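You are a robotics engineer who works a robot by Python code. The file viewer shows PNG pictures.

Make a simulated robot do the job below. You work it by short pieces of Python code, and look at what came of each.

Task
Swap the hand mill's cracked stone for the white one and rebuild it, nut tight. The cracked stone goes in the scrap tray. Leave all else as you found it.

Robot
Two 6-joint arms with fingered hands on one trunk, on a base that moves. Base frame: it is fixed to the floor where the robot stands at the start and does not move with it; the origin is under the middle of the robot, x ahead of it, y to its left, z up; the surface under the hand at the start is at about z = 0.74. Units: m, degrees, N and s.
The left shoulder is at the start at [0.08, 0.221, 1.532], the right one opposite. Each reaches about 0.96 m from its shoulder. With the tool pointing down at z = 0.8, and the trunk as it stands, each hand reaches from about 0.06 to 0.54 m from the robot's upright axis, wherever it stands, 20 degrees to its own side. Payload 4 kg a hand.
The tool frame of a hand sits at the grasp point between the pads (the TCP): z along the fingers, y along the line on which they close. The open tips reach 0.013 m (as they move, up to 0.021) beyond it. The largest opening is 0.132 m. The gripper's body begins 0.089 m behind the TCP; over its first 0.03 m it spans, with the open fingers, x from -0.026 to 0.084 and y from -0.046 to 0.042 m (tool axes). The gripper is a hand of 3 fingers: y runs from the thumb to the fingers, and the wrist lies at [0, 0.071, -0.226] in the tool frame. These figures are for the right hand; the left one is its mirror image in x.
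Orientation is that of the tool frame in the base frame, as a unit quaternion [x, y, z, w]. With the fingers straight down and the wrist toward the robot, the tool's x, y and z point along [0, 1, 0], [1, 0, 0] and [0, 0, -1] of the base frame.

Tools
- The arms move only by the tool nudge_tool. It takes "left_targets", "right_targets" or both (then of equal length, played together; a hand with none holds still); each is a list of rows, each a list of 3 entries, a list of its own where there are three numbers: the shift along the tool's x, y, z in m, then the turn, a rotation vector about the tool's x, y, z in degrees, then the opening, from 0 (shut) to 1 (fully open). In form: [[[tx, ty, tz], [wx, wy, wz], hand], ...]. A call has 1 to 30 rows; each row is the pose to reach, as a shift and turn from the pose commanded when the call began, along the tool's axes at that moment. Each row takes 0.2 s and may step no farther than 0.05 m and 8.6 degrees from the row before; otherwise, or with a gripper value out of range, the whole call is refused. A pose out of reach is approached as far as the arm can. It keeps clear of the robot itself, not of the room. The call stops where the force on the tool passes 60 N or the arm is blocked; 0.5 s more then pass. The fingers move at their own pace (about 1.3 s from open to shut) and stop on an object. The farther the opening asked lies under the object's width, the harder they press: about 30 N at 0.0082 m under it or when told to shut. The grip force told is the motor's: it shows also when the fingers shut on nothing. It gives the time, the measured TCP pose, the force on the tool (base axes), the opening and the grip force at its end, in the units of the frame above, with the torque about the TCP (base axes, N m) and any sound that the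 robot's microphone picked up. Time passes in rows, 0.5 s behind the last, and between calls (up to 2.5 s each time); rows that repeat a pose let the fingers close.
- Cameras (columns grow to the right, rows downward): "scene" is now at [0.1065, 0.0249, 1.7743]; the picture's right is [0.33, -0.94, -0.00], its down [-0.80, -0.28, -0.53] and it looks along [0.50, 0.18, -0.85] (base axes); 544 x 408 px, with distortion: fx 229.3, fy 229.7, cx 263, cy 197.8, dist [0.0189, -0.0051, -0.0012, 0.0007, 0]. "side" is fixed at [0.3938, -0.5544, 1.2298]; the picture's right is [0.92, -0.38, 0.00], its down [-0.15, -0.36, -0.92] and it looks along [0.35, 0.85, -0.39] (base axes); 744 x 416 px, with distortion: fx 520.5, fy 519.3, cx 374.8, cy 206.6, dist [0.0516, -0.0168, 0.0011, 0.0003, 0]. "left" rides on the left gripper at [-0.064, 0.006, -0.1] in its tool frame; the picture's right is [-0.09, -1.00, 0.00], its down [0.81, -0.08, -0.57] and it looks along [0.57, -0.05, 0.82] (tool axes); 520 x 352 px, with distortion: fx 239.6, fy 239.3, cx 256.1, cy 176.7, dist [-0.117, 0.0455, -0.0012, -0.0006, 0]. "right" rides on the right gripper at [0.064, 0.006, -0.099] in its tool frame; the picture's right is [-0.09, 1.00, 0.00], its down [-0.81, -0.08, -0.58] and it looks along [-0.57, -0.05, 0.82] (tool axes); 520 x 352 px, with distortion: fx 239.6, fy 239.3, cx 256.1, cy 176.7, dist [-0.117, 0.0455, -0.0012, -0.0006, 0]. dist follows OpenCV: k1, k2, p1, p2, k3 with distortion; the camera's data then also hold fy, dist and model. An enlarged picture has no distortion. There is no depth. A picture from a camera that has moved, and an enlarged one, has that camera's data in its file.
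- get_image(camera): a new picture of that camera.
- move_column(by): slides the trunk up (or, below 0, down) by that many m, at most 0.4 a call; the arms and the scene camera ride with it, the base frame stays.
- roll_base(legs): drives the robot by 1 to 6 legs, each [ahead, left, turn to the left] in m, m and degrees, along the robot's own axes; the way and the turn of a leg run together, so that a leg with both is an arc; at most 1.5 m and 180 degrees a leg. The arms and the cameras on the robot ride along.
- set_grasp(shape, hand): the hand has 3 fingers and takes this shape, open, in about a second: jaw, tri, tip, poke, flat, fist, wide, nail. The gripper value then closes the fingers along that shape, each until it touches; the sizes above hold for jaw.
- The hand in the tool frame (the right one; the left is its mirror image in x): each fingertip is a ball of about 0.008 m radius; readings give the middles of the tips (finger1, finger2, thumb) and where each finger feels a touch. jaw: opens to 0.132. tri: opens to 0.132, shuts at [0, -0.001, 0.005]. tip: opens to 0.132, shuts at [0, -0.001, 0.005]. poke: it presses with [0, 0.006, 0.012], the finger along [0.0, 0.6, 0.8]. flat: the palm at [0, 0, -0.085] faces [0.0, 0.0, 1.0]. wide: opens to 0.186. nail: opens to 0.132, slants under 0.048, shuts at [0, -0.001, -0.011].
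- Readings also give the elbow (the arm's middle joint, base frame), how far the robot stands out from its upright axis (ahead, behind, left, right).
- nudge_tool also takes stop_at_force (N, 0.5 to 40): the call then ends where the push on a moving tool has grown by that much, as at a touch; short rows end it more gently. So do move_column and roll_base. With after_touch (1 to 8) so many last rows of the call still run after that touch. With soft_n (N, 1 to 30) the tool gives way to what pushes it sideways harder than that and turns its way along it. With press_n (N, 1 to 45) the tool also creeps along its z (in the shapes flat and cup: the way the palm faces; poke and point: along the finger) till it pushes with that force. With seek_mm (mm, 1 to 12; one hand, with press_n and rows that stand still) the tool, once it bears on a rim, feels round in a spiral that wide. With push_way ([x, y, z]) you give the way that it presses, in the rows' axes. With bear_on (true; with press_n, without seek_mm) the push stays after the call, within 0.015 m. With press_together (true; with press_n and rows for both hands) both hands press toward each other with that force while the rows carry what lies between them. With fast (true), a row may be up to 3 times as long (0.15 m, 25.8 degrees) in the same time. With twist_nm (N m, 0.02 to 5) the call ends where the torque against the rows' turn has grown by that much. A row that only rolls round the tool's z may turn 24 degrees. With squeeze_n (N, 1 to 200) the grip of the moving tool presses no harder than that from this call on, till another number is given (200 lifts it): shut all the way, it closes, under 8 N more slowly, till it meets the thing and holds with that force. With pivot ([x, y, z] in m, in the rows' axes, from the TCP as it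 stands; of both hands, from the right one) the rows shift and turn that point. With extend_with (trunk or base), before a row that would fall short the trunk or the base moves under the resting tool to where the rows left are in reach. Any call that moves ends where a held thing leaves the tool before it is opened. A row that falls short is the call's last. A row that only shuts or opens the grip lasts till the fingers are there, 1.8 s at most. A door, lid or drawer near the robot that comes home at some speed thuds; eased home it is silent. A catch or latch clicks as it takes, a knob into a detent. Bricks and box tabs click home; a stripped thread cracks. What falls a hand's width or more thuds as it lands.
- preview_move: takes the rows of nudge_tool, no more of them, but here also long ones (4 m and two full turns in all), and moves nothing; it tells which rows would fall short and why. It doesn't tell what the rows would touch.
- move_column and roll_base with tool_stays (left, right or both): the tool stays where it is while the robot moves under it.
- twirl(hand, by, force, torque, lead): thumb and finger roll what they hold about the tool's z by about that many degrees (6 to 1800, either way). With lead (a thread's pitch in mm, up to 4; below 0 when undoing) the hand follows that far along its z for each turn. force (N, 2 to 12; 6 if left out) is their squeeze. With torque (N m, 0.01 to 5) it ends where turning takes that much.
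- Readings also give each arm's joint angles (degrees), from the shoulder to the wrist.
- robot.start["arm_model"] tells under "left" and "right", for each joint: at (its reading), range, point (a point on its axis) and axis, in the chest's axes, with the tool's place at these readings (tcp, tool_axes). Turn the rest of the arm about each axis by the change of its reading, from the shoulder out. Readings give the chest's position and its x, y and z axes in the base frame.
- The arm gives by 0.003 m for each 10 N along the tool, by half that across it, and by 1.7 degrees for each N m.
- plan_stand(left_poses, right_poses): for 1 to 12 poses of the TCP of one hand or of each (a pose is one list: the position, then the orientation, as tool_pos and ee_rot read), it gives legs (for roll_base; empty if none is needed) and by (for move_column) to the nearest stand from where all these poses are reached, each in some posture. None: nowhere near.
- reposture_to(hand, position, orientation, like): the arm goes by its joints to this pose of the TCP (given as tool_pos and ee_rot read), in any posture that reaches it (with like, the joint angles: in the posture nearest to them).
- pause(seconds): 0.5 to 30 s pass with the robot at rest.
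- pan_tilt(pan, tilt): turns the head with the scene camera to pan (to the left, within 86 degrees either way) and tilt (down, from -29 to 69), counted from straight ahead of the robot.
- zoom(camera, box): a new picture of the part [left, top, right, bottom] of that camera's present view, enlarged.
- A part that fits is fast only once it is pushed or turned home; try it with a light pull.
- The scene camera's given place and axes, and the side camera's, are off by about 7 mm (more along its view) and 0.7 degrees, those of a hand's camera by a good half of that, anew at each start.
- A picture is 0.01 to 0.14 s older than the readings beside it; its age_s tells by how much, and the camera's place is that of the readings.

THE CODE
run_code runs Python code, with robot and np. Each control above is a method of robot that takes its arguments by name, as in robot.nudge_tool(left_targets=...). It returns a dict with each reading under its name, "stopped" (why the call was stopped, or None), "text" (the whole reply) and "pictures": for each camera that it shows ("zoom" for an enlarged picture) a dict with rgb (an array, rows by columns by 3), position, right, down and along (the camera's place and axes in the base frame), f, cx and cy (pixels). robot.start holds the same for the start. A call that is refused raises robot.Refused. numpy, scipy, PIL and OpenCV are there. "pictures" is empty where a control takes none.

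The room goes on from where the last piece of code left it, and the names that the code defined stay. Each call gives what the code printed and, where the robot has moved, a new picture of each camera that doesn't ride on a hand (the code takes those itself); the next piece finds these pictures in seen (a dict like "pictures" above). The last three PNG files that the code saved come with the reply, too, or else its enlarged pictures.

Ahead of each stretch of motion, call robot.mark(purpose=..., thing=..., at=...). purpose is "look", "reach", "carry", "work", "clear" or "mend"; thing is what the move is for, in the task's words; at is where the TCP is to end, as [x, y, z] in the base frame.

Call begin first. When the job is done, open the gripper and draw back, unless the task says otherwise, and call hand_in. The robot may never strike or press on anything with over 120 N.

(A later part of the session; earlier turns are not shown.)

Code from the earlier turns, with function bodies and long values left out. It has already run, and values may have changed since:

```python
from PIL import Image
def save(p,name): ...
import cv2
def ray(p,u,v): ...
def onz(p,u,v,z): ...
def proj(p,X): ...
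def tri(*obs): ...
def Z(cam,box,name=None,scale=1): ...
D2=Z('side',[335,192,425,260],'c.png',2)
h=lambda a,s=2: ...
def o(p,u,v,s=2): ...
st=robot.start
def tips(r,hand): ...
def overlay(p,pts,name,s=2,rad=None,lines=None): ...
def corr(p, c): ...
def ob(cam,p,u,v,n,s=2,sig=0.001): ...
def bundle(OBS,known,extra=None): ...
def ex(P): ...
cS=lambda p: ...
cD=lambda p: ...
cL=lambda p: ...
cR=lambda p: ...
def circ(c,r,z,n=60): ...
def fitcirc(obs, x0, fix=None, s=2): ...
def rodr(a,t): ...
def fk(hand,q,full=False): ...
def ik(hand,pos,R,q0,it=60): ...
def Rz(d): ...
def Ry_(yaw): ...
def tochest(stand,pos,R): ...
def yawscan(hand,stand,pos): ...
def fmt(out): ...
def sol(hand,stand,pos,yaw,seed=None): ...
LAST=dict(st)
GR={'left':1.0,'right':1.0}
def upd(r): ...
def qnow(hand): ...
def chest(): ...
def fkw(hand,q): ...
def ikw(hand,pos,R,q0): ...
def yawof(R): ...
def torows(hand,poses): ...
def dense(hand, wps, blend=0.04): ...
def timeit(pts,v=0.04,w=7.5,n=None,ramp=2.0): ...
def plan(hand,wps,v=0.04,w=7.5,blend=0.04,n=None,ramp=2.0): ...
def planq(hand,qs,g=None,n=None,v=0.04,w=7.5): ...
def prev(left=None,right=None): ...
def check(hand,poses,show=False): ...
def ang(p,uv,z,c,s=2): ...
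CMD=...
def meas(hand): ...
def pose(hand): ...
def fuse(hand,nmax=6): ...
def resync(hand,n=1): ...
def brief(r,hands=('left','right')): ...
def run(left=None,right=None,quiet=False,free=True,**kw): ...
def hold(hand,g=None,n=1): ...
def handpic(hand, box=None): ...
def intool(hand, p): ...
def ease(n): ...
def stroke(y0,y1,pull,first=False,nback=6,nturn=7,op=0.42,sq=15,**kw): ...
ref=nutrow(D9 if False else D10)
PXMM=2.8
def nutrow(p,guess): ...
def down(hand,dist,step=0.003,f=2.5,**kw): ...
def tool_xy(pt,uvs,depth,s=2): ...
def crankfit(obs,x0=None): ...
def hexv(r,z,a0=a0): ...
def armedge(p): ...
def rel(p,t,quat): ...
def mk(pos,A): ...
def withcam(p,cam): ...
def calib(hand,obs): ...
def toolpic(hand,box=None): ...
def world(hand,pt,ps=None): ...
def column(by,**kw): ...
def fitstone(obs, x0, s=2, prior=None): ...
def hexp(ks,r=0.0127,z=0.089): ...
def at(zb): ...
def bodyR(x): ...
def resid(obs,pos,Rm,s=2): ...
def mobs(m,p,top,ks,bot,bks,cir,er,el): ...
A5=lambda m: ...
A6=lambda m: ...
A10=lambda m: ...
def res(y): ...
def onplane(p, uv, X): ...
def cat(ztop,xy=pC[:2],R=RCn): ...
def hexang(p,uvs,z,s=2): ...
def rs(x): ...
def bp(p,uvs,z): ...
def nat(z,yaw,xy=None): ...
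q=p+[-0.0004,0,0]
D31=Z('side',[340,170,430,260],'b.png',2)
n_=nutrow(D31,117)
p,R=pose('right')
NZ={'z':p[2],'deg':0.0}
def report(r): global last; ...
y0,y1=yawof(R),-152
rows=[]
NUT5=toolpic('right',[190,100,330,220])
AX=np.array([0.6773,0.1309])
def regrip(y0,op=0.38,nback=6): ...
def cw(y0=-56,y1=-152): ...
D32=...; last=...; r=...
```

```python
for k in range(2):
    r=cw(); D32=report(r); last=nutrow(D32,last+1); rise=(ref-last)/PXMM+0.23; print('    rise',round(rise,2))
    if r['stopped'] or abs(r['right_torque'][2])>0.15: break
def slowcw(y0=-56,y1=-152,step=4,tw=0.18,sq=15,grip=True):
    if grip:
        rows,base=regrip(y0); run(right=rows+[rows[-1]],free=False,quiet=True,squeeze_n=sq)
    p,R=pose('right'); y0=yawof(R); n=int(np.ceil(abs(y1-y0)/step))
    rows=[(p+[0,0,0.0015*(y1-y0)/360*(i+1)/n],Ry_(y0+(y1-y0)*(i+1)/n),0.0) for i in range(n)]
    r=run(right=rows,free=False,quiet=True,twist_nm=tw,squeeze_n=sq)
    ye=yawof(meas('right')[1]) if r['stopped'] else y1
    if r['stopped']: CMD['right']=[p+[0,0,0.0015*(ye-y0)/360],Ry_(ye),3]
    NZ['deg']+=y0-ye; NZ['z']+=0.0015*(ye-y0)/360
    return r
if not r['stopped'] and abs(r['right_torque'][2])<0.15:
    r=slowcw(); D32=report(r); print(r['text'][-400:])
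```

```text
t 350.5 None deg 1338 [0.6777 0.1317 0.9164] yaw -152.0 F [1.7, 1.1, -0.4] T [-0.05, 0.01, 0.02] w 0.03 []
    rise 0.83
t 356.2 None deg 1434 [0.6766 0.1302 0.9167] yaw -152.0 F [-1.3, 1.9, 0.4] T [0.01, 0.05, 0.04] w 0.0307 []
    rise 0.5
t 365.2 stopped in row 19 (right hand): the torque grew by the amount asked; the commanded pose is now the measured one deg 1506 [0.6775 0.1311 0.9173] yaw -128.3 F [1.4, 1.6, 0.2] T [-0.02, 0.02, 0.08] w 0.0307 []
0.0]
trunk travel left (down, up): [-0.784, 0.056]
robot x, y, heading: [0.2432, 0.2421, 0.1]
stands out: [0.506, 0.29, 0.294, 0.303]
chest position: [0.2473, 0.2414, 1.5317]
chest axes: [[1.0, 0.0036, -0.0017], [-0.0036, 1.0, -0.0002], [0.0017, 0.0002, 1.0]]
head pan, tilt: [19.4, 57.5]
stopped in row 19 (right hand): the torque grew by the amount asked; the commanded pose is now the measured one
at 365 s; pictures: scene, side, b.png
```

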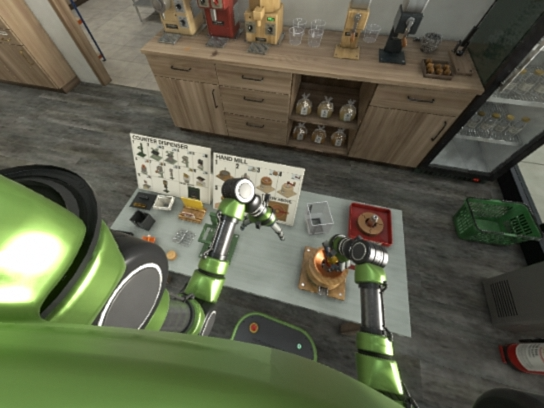

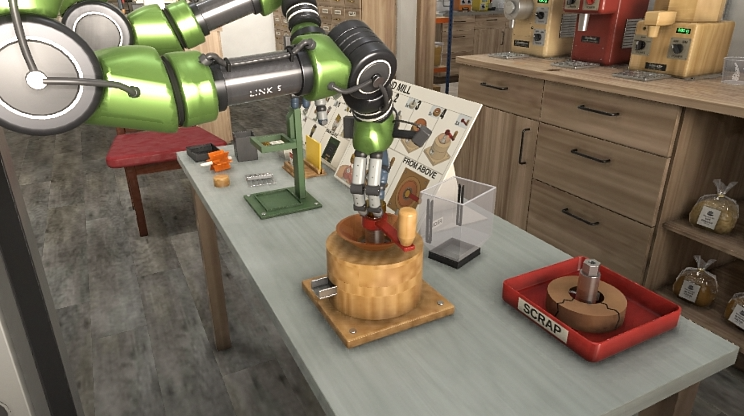

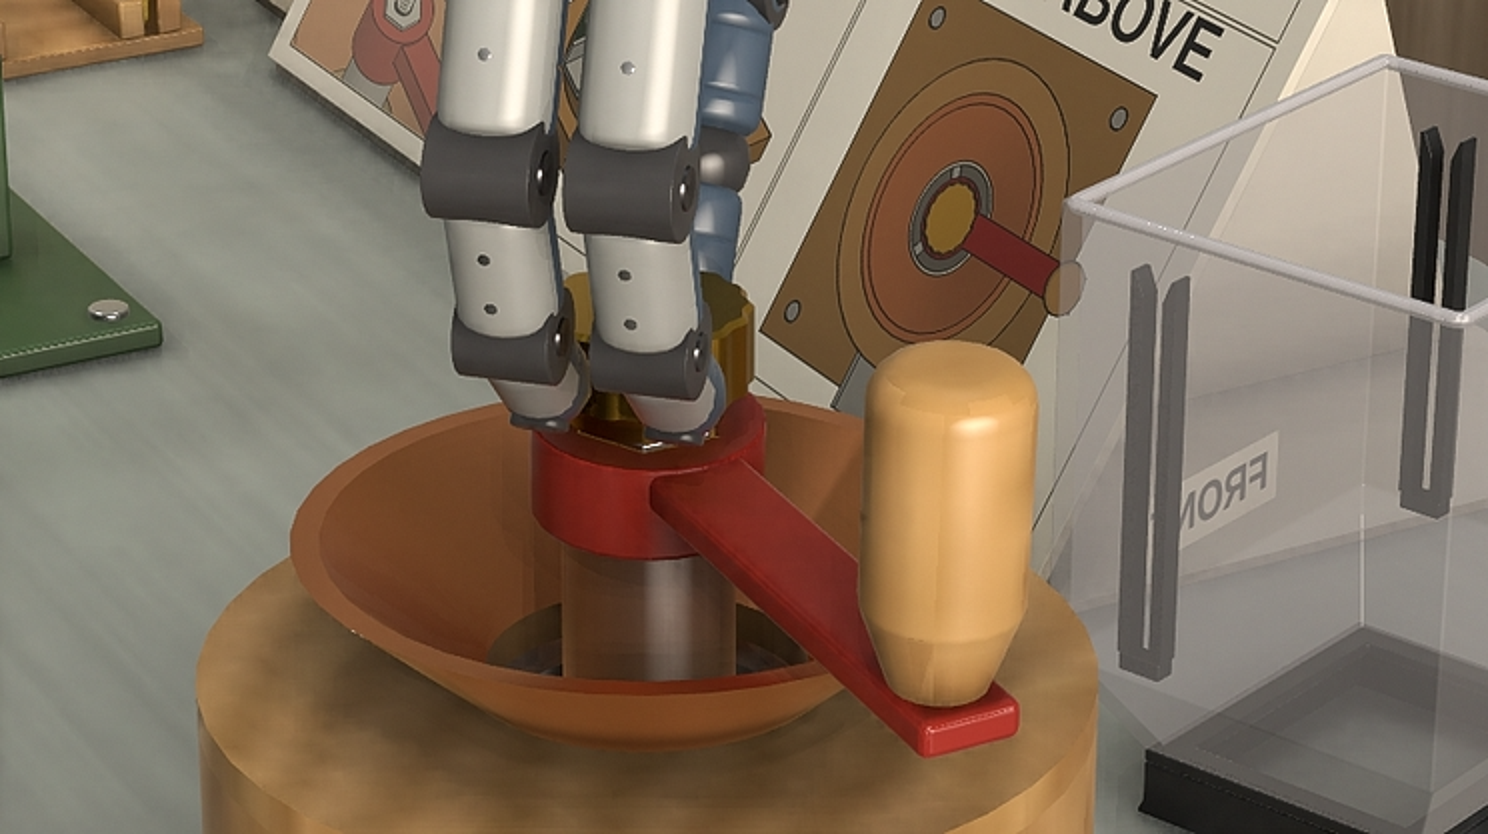

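```python
def lobephase(pt):
    # phase of the nut's 16 lobes about the tool's z, in degrees of nut turn
    a=cv2.GaussianBlur(pt['rgb'].astype(np.float32),(0,0),0.8); return a
NA=toolpic('right',[190,100,330,220]); overlay(NA,None,'a.png',2)
p,R=pose('right'); ya=yawof(R)
rows=[(p,R,0.0)]+[(p,Ry_(ya-a),0.0) for a in (1,2,3,4,5,6)]
rows+=[rows[-1]]*2
r=run(right=rows,free=False,squeeze_n=25,twist_nm=0.4)
NB=toolpic('right',[190,100,330,220]); overlay(NB,None,'b.png',2)
```

```text
t 367.1 stopped None
  right [0.6776 0.1308 0.9154] cmd [0.6773 0.1309 0.917 ] yaw -134.0 z [ 0. -0. -1.] 
    F [0.2, 1.0, 0.0] T [-0.07, 0.02, 0.26] w 0.0297 gf 25.5 tips [[0.0113, 0.0196, 0.0041], [-0.0123, 0.0201, 0.004], [0.0002, -0.0223, 0.0035]]
  | left_mean force: [0.05, 0.7, -0.12]
  | right_mean force: [-0.2, 0.79, 0.31]
  | right_touch: [[0.0087, 0.0164, 0.0038], [-0.0094, 0.0154, 0.0038], [0.0, -0.0172, 0.0021]]
  | right joints allow a turn about the tool's z of: [20.0, -80.0]
at 367 s; pictures: scene, side, a.png, b.png
```

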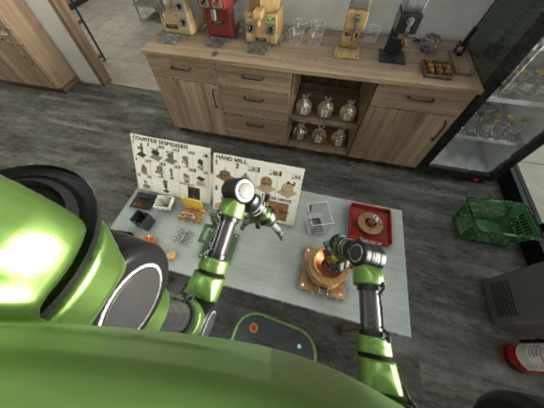

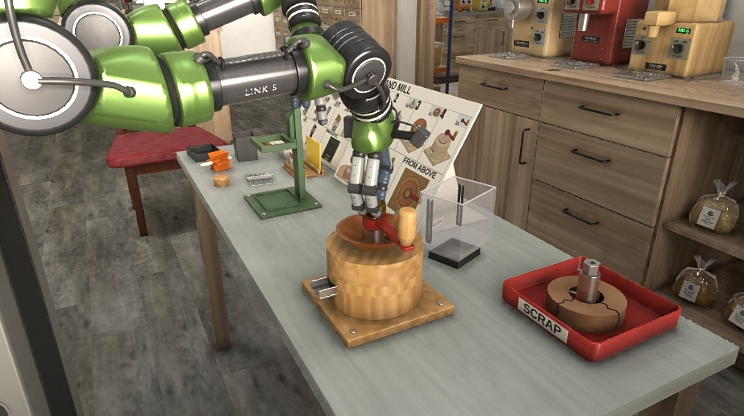

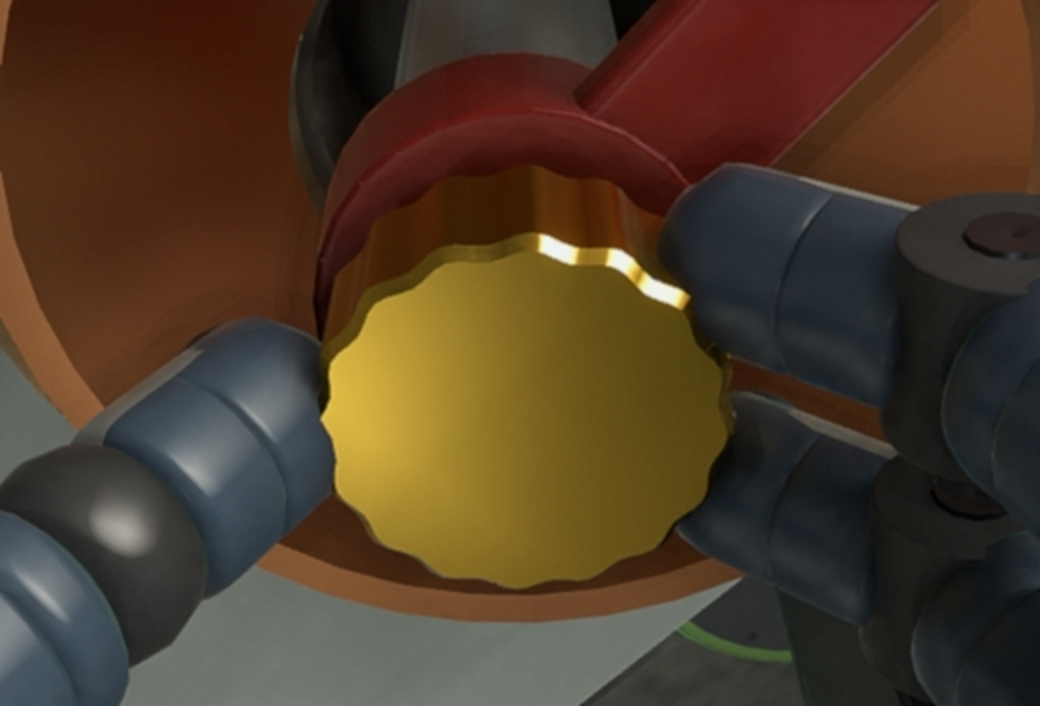

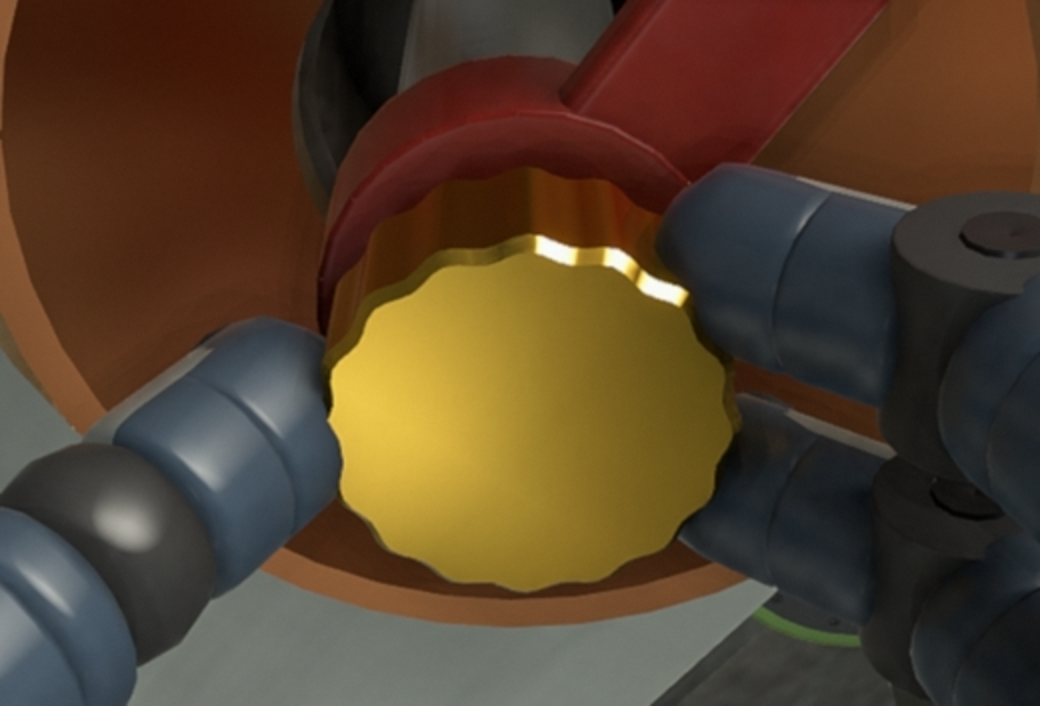

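```python
p,R=pose('right'); ya=yawof(R)
rows=[(p,Ry_(ya-a),0.0) for a in np.arange(1,11,1.0)]
rows+=[rows[-1]]*2
r=run(right=rows,free=False,squeeze_n=30,twist_nm=0.22)
NC=toolpic('right',[190,100,330,220]); overlay(NC,None,'a.png',2)
D33=Z('side',[340,170,430,260],'b.png',2)
```

```text
t 369.6 stopped None
  right [0.6777 0.1307 0.9149] cmd [0.6773 0.1309 0.917 ] yaw -143.6 z [ 0. -0. -1.] 
    F [0.6, 0.1, -0.4] T [-0.1, 0.04, 0.33] w 0.0303 gf 30.1 tips [[0.0113, 0.0196, 0.0041], [-0.0123, 0.0201, 0.004], [0.0002, -0.0223, 0.0035]]
  | left_mean force: [-0.1, -0.15, -0.33]
  | right_mean force: [0.31, 0.86, 0.02]
  | right_touch: [[0.0089, 0.0154, 0.0038], [-0.0089, 0.0163, 0.0034], [0.0007, -0.0168, 0.0014]]
  | right joints allow a turn about the tool's z of: [10.0, -90.0]
at 370 s; pictures: scene, side, a.png, b.png
```

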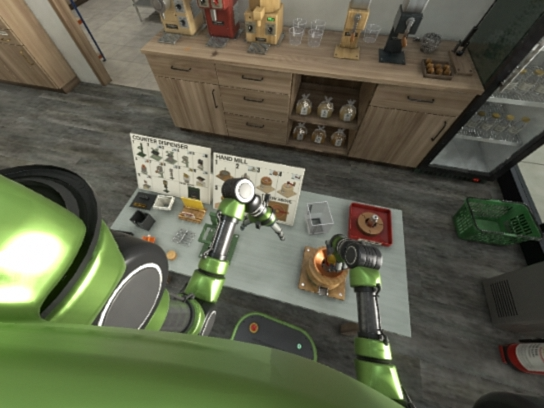

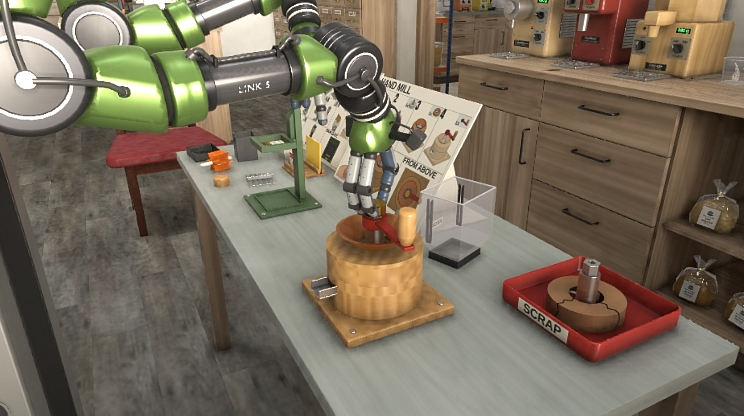

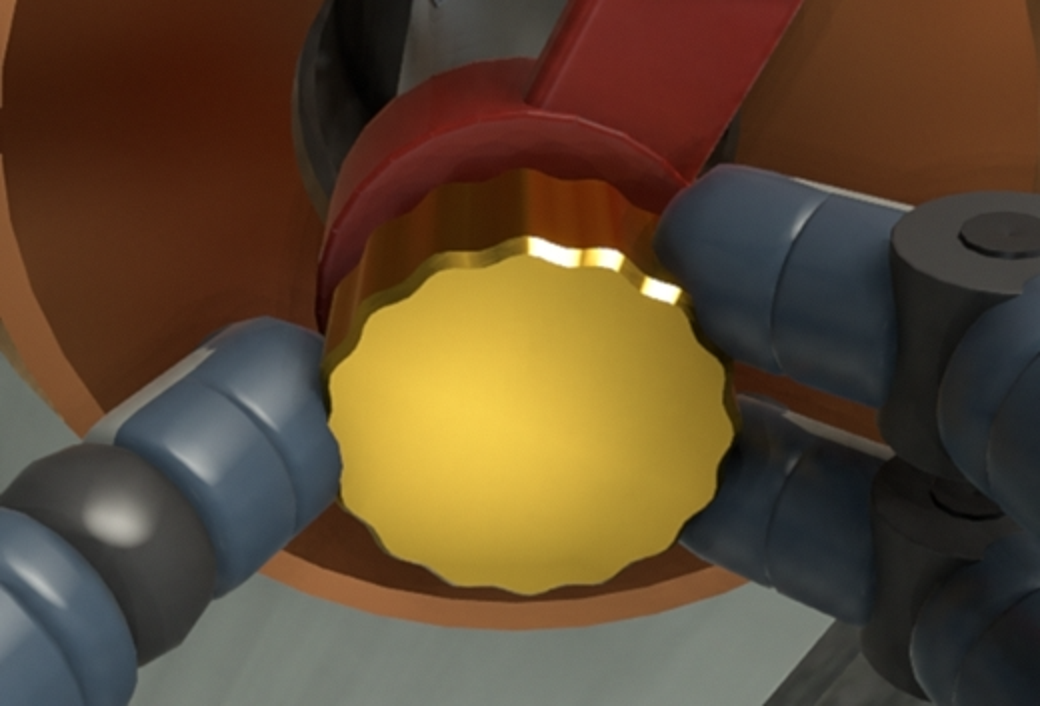

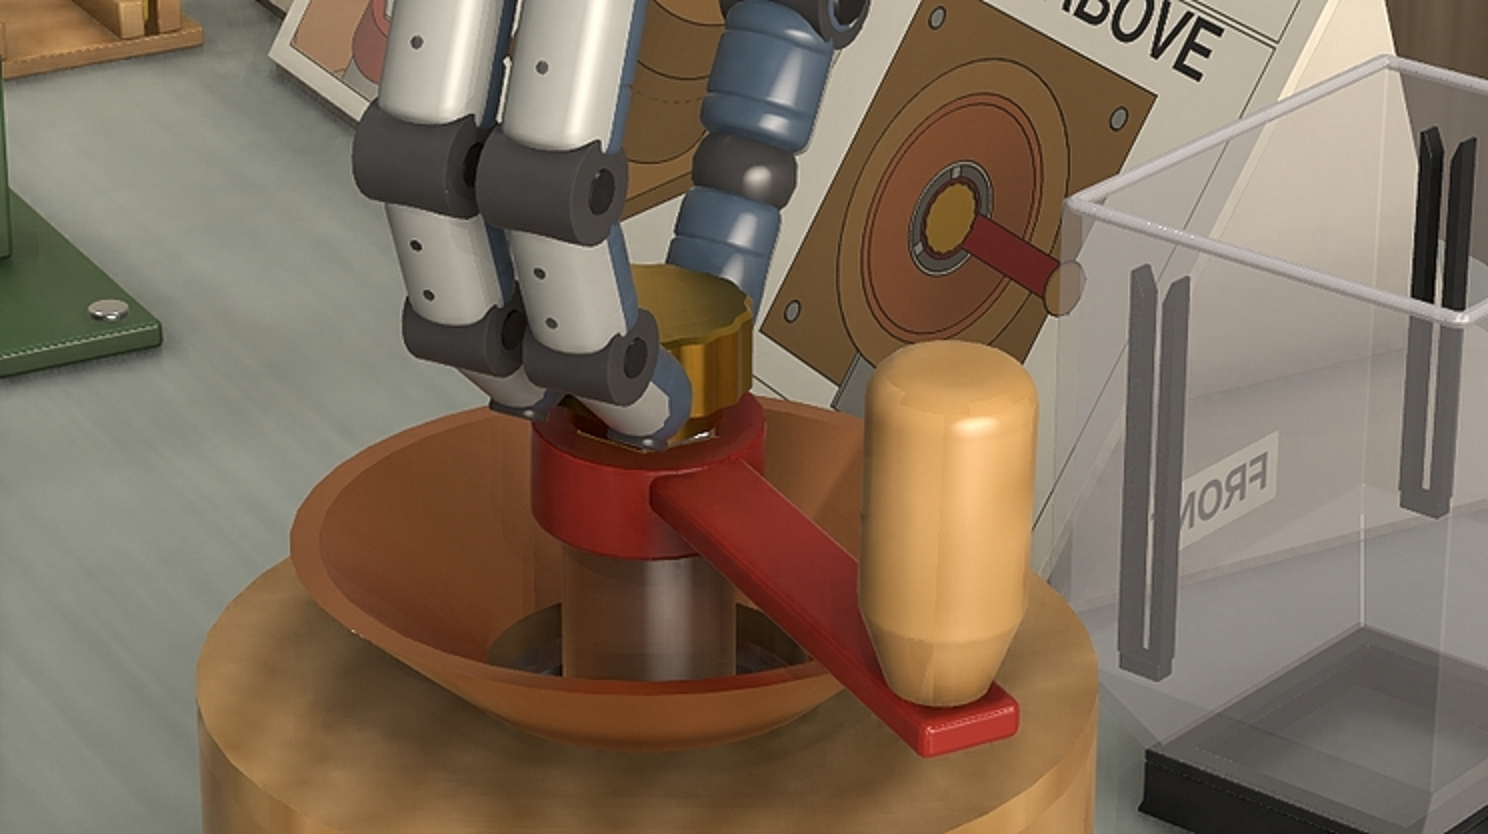

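```python
D34=Z('side',[335,192,425,260])
a=Image.fromarray(D2['rgb'][25:175,255:425]).resize((850,750),Image.BICUBIC); b=Image.fromarray(D34['rgb'][25:175,255:425]).resize((850,750),Image.BICUBIC)
im=Image.new('RGB',(1700,750)); im.paste(a,(0,0)); im.paste(b,(850,0)); im.save('a.png')
def toprow(p,c0,c1):
    out=[]
    for c in range(c0,c1,2):
        a=p['rgb'].astype(float)[28:60,c:c+2].mean(1); y=(a[:,0]-a[:,2])/(a.sum(1)+1)
        y1=np.median(y[-6:]); i=np.where(y<y1*0.62)[0]
        if len(i)==0: out.append(np.nan); continue
        i=i[-1]; y0=y[max(i-2,0)]; th=(y0+y1)/2; j=np.where(y<th)[0][-1]; out.append(28+j+(th-y[j])/(y[j+1]-y[j]))
    return np.array(out)
print(np.round(toprow(D2,330,356),1)); print(np.round(toprow(D34,330,356),1)); print(LAST['right_joint angles'])
```

```text
[38.9 38.9 39.  39.2 39.5 39.7 39.8 39.8 39.7 39.7 39.6 39.6 39.6]
Traceback (most recent call last):
  File "code72", line 13, in <module>
    print(np.round(toprow(D2,330,356),1)); print(np.round(toprow(D34,330,356),1)); print(LAST['right_joint angles'])
                                                          ~~~~~~^^^^^^^^^^^^^
  File "code72", line 11, in toprow
    i=i[-1]; y0=y[max(i-2,0)]; th=(y0+y1)/2; j=np.where(y<th)[0][-1]; out.append(28+j+(th-y[j])/(y[j+1]-y[j]))
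                                                                                                 ~^^^^^
IndexError: index 32 is out of bounds for axis 0 with size 32
at 370 s; pictures: a.png
```

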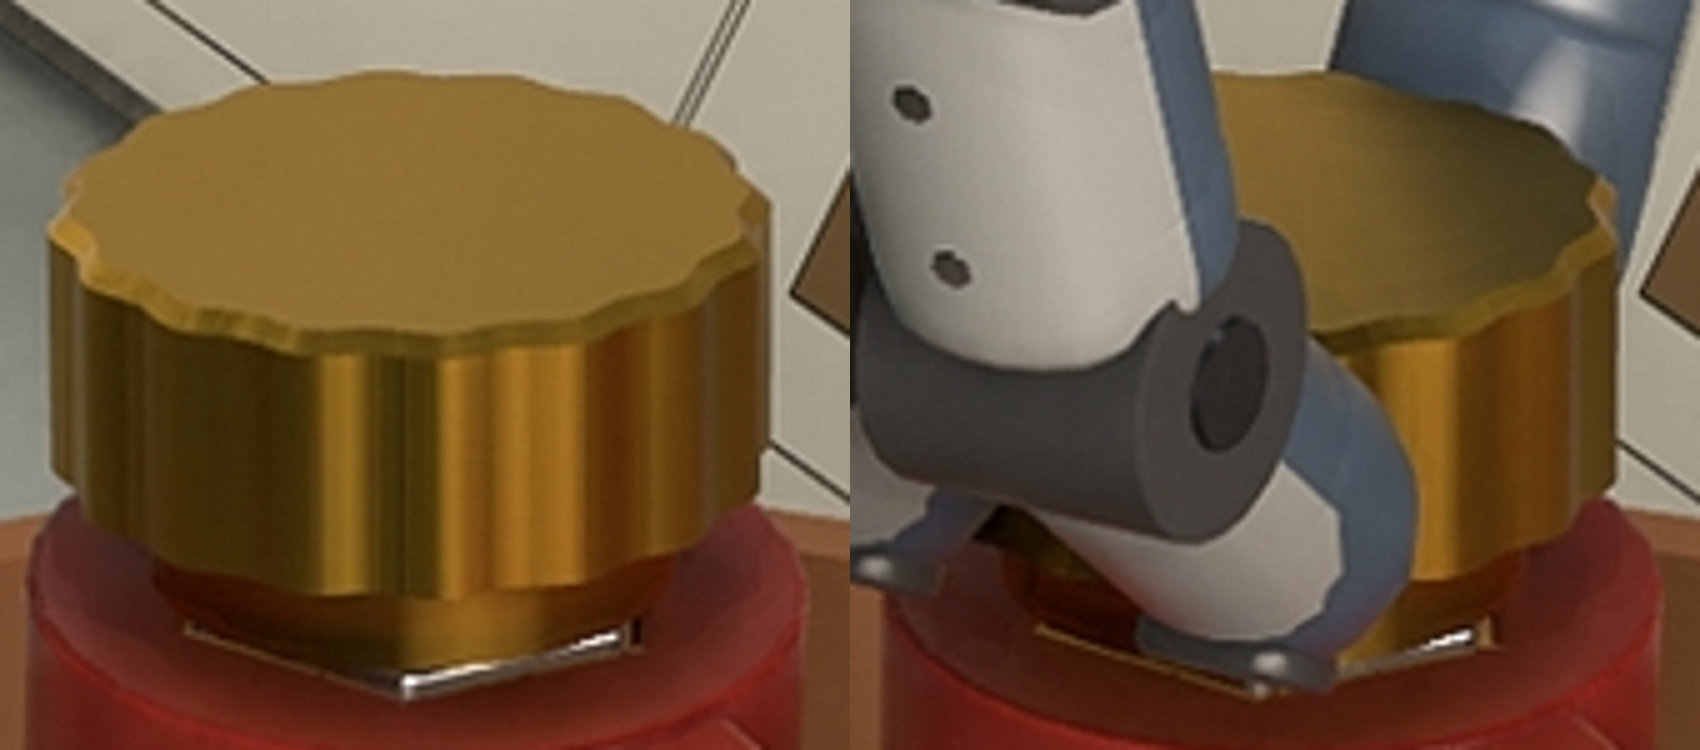

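```python
print(LAST['right_joint angles'])
p,R=pose('right'); ya=yawof(R)
rows=[(p,Ry_(ya-a),0.0) for a in np.linspace(1.2,10.8,9)]
rows+=[rows[-1]]*2
check('right',rows)
r=run(right=rows,free=False,squeeze_n=30,twist_nm=0.25)
ND=toolpic('right',[190,100,330,220]); overlay(ND,None,'b.png',2)
D34=Z('side',[335,192,425,260])
a=Image.fromarray(D2['rgb'][25:175,255:425]).resize((850,750),Image.BICUBIC); b=Image.fromarray(D34['rgb'][25:175,255:425]).resize((850,750),Image.BICUBIC)
im=Image.new('RGB',(1700,750)); im.paste(a,(0,0)); im.paste(b,(850,0)); im.save('a.png')
```

```text
[-12.9, -12.0, 0.0, 105.9, 17.4, -57.4, 152.2]
right 11 rows, worst 0.0002 min [-15. -12. 106.   7. -57. 155.] max [-13. -12. 106.  16. -55. 169.]
t 372.3 stopped None
  right [0.6793 0.1303 0.9166] cmd [0.6773 0.1309 0.917 ] yaw -154.7 z [ 0. -0. -1.] 
    F [3.7, -3.6, 0.4] T [-0.03, 0.04, 0.41] w 0.0298 gf 30.2 tips [[0.012, 0.0188, 0.0038], [-0.0123, 0.0201, 0.004], [0.0002, -0.0223, 0.0035]]
  | left_mean force: [0.19, -0.26, 0.17]
  | right_mean force: [3.05, -3.75, 0.0]
  | right_touch: [[0.008, 0.0154, 0.0023], [-0.0091, 0.0156, 0.004], [-0.0002, -0.0167, 0.0017]]
  | right joints allow a turn about the tool's z of: [0.0, -110.0]
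at 372 s; pictures: scene, side, b.png, a.png
```

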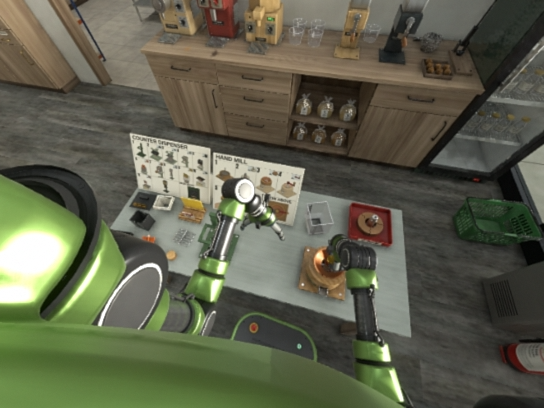

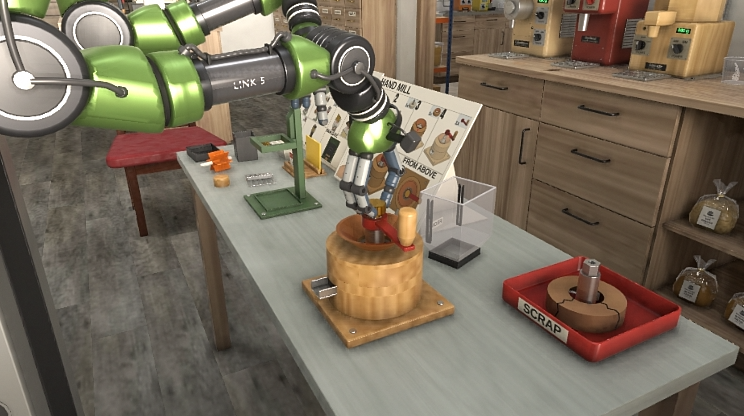

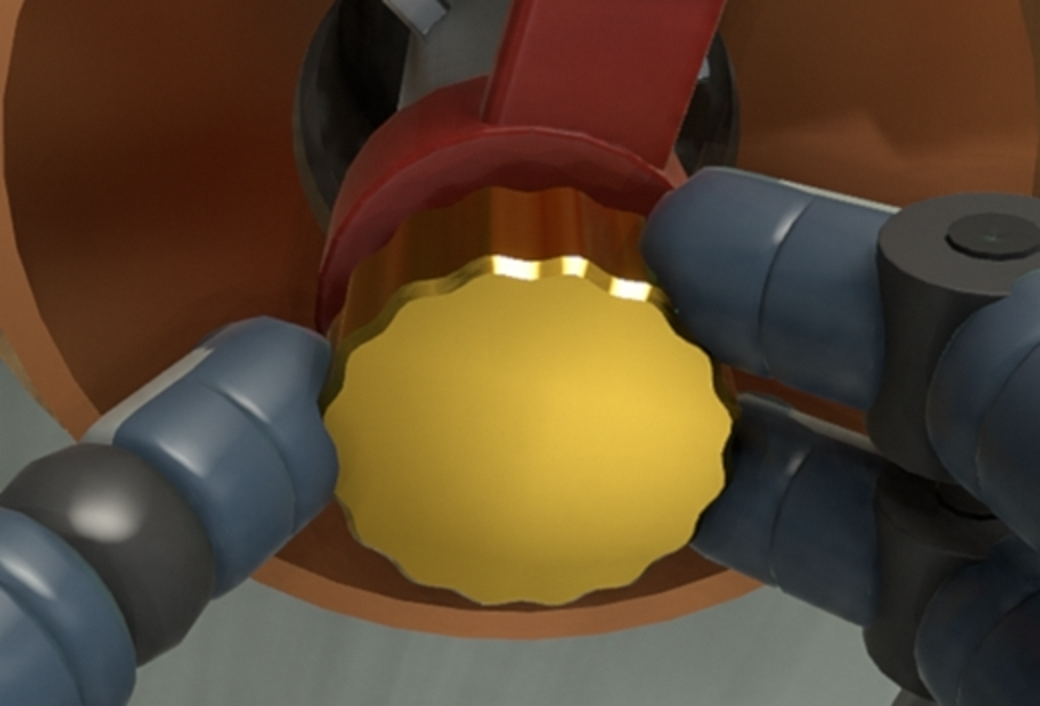

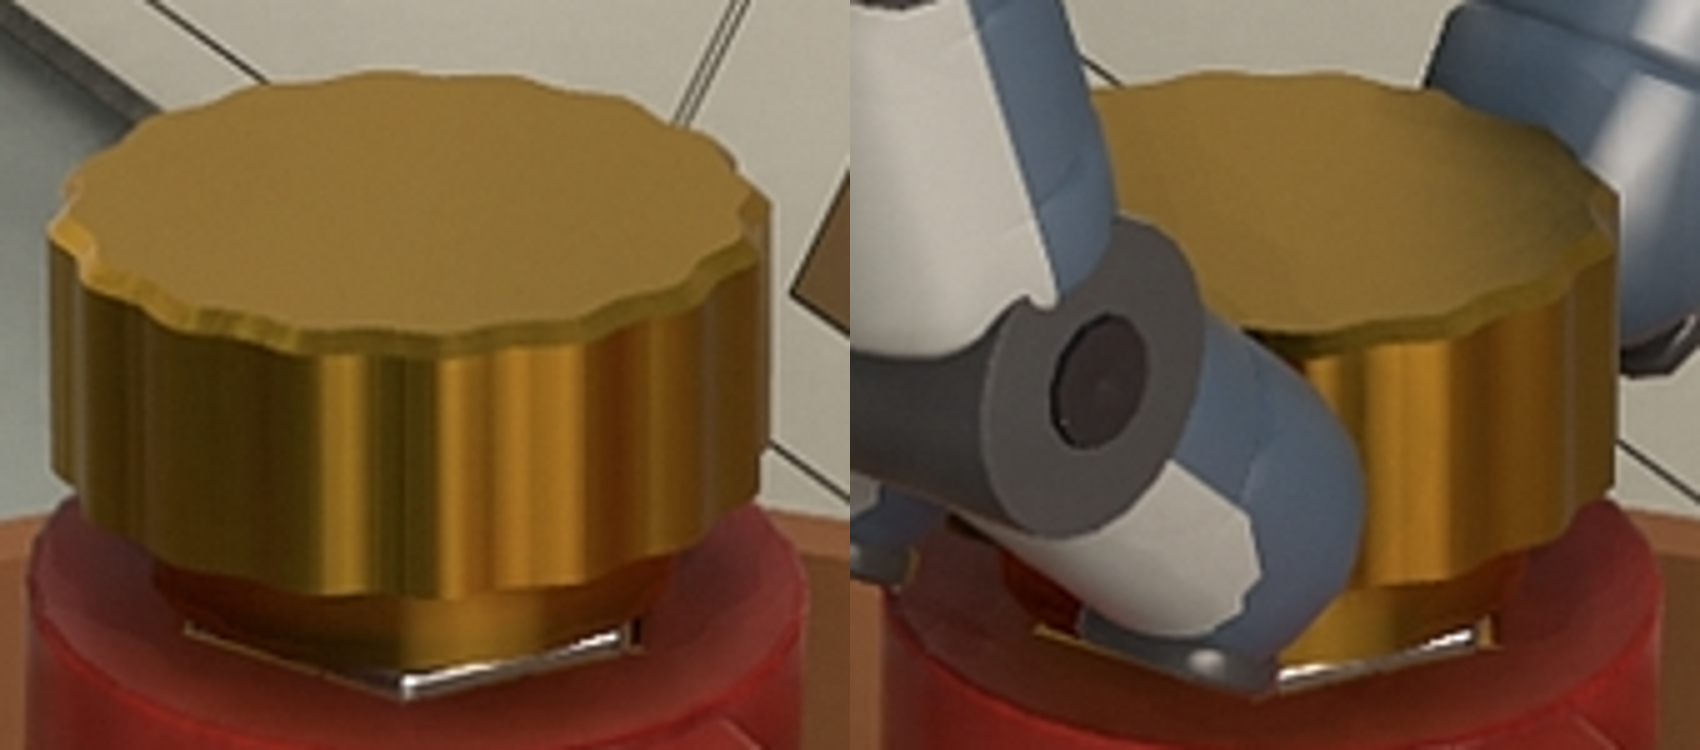

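```python
def edge(p,c0,c1,r0=30,r1=52):
    out=[]
    a=p['rgb'].astype(float)
    for c in range(c0,c1):
        y=a[r0:r1,c,2]; top=np.median(y[:4]); bot=np.median(y[-4:])
        # blue channel falls from the board to the brass; area rule around the edge
        j=np.where(y>(top+bot)/2)[0][-1]; lo=max(j-3,0); seg=y[lo:j+5]; t_=np.mean(y[max(lo-2,0):lo+1]); b_=np.mean(y[j+4:j+7])
        out.append(r0+lo+np.sum((seg-b_)/(t_-b_)))
    return np.array(out)
e0=edge(D2,313,367,28,54); e1=edge(D34,313,367,28,54)
print(np.round(e0,2)); print(np.round(e1,2)); d=(e1-e0)
print('mean px',d.mean(),'-> mm lower',d.mean()/3.76,'deg',d.mean()/3.76/1.5*360)
# reference: a fixed edge in both pictures
def prof(p,c0,c1,r0,r1): return p['rgb'].astype(float)[r0:r1,c0:c1].mean((1,2))
for box in [(120,200,20,90),(100,140,215,260)]:
    a=D2['rgb'].astype(np.float32).mean(2); b=D34['rgb'].astype(np.float32).mean(2)
    print(cv2.phaseCorrelate(a[0:110,440:500],b[0:110,440:500])) ; break
```

```text
[41.59 41.61 41.49 41.54 41.48 41.34 41.16 40.95 40.79 40.41 40.22 40.02
 39.9  39.76 39.56 39.32 39.23 39.2  39.27 39.2  39.27 39.25 39.27 39.42
 39.63 39.71 39.94 39.95 40.14 40.2  40.3  40.32 40.12 40.13 40.16 40.1
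 40.11 39.97 39.98 39.92 39.96 40.01 40.04 40.06 40.15 40.34 40.45 40.84
 41.11 41.51 41.77 42.04 42.41 42.66]
[41.85 41.79 41.69 41.38 41.21 41.   40.85 40.42 40.21 39.94 39.85 39.74
 39.47 39.36 39.31 39.31 39.29 39.28 39.36 39.47 39.55 39.77 39.97 40.02
 40.09 40.09 40.15 40.19 40.11 40.07 39.99 40.03 39.94 39.77 39.62 39.55
 39.49 39.52 39.55 39.55 39.63 39.94 40.04 40.22 40.55 40.95 41.1  41.38
 41.66 41.82 42.28 42.43 42.54 42.51]
mean px -0.008067773874236624 -> mm lower -0.002145684541020379 deg -0.5149642898448908
((0.07275800399310484, -0.005160573500219812), 0.4019487645890978)
at 372 s; pictures: none, as the robot has not moved
```

```python
robot.mark(purpose='work',thing='nut: tighten it',at=[0.677,0.131,0.917])
NZ['z']=0.9172
rows,base=regrip(-112,nback=4)
r=run(right=rows+[rows[-1]]*2,free=False,squeeze_n=200)
NE=toolpic('right',[190,100,330,220]); overlay(NE,None,'a.png',2)
p,R=pose('right'); ya=yawof(R)
rows=[(p,Ry_(ya-a),0.0) for a in (1.2,2.4,3.4,4.3,5.1,5.9,6.7,7.5,8.3,9.1,10,11)]
rows+=[rows[-1]]*2
r=run(right=rows,free=False,twist_nm=0.48)
NF=toolpic('right',[190,100,330,220]); overlay(NF,None,'b.png',2)
```

```text
t 377.8 stopped None
  right [0.6773 0.1315 0.9151] cmd [0.6773 0.1309 0.9172] yaw -112.3 z [-0.0051 -0.0051 -1.    ] 
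    F [0.7, -1.1, 0.2] T [-0.1, 0.04, -0.1] w 0.0281 gf 30.1 tips [[0.0112, 0.0202, 0.0051], [-0.0122, 0.0197, 0.0053], [0.0002, -0.0223, 0.0035]]
  | left_mean force: [0.17, -0.11, 0.01]
  | right_mean force: [-0.3, 0.77, -0.04]
  | right_touch: [[0.0093, 0.0161, 0.0051], [-0.0095, 0.0162, 0.0051], [0.0004, -0.0172, 0.0025]]
  | right joints allow a turn about the tool's z of: [40.0, -60.0]
t 381.8 stopped None
  right [0.6789 0.1311 0.9152] cmd [0.6773 0.1309 0.9172] yaw -122.5 z [-0.0011 -0.0038 -1.    ] 
    F [3.1, -2.3, -0.5] T [-0.12, 0.05, 0.37] w 0.028 gf 29.4 tips [[0.0122, 0.0193, 0.0052], [-0.0122, 0.0197, 0.0053], [0.0002, -0.0223, 0.0035]]
  | left_mean force: [0.29, 0.14, -0.06]
  | right_mean force: [3.57, -2.26, -0.14]
  | right_touch: [[0.0092, 0.0151, 0.0049], [-0.0093, 0.0155, 0.0053], [0.0007, -0.0157, 0.0018]]
  | right joints allow a turn about the tool's z of: [30.0, -70.0]
at 382 s; pictures: scene, side, a.png, b.png
```

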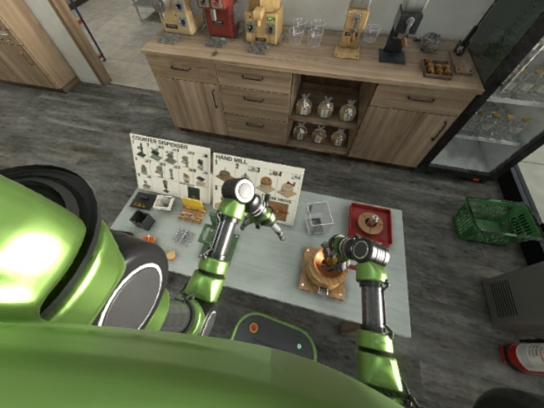

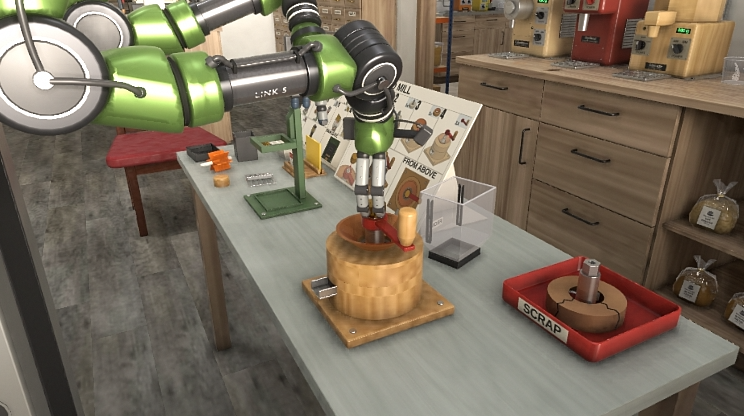

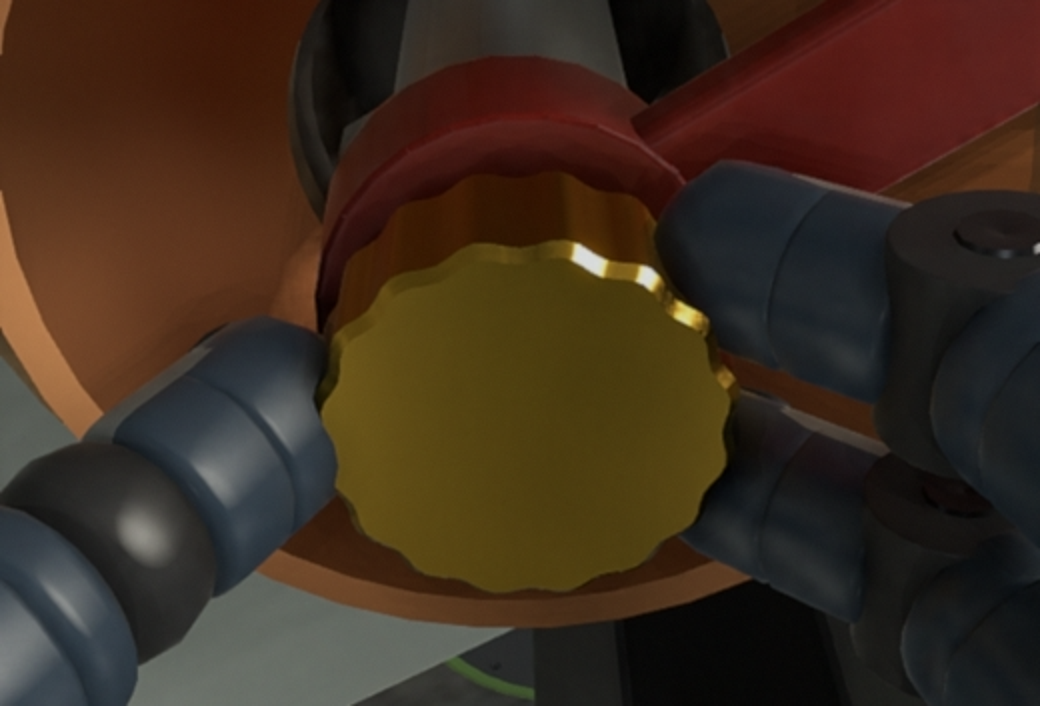

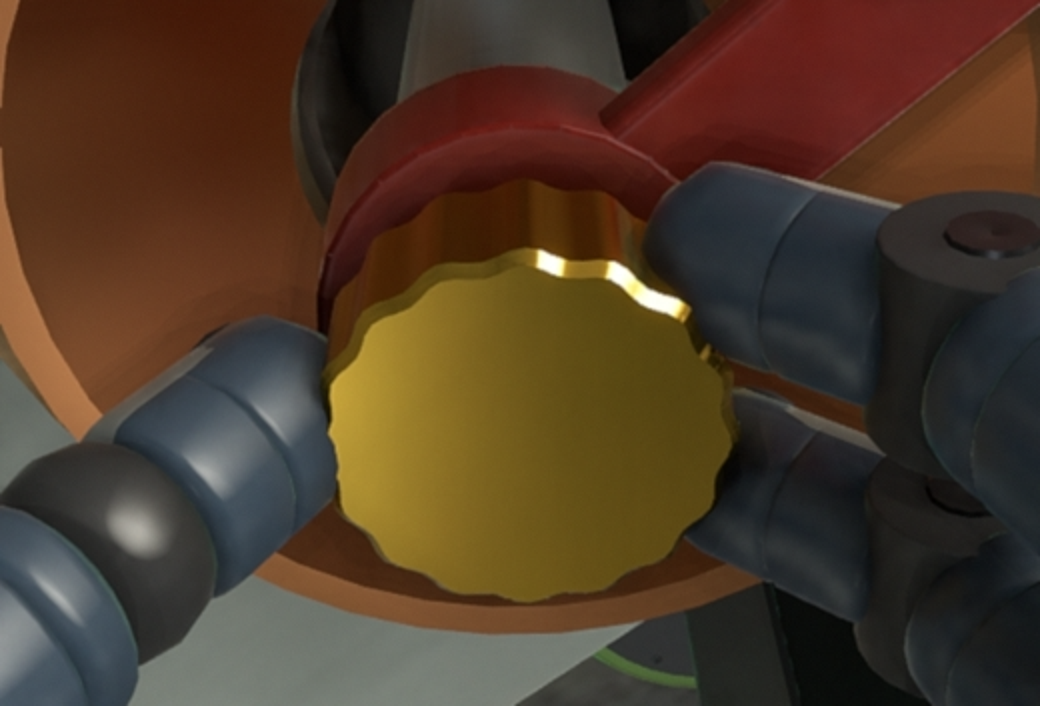

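```python
p,R=pose('right')
robot.mark(purpose='clear',thing='nut',at=[0.60,-0.06,1.0])
rows=hold('right',0.42); GR['right']=0.42
rows+=plan('right',[([*p[:2],0.995],-120,0.55),([0.60,-0.06,1.01],-120,1.0)],v=0.035,blend=0.03)
assert check('right',rows)<1e-3
r=run(right=rows)
D35=Z('side',[335,192,425,260])
a=Image.fromarray(D2['rgb'][25:245,245:435]).resize((760,880),Image.BICUBIC); b=Image.fromarray(D35['rgb'][25:245,245:435]).resize((760,880),Image.BICUBIC)
im=Image.new('RGB',(1520,880)); im.paste(a,(0,0)); im.paste(b,(760,0)); im.save('a.png')
S9=Z('scene',[105,170,420,330],'b.png',3)
cur=robot.get_image(camera='side')['pictures']['side']['rgb']
Image.fromarray(np.vstack([cur,(np.abs(cur.astype(int)-st['pictures']['side']['rgb']).clip(0,80)*3).astype(np.uint8)])).resize((1302,1456)).save('c.png')
```

```text
right 11 rows, worst 0.0001 min [  -9.  -15.  104.   31. -105.  102.] max [ 31.  -9. 124.  42. -68. 130.]
t 386.4 stopped None
  right [ 0.5995 -0.0601  1.0082] cmd [ 0.5999 -0.06    1.0095] yaw -120.3 z [-0.0033  0.003  -1.    ] 
    F [-0.9, -0.4, -0.7] T [0.01, 0.0, -0.03] w 0.1319 gf 0.1 tips [[0.0114, 0.0738, 0.0052], [-0.0113, 0.075, 0.0066], [0.0007, -0.0753, 0.0038]]
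  | right joints allow a turn about the tool's z of: [50.0, -10.0]
at 386 s; pictures: scene, side, a.png, b.png, c.png
```

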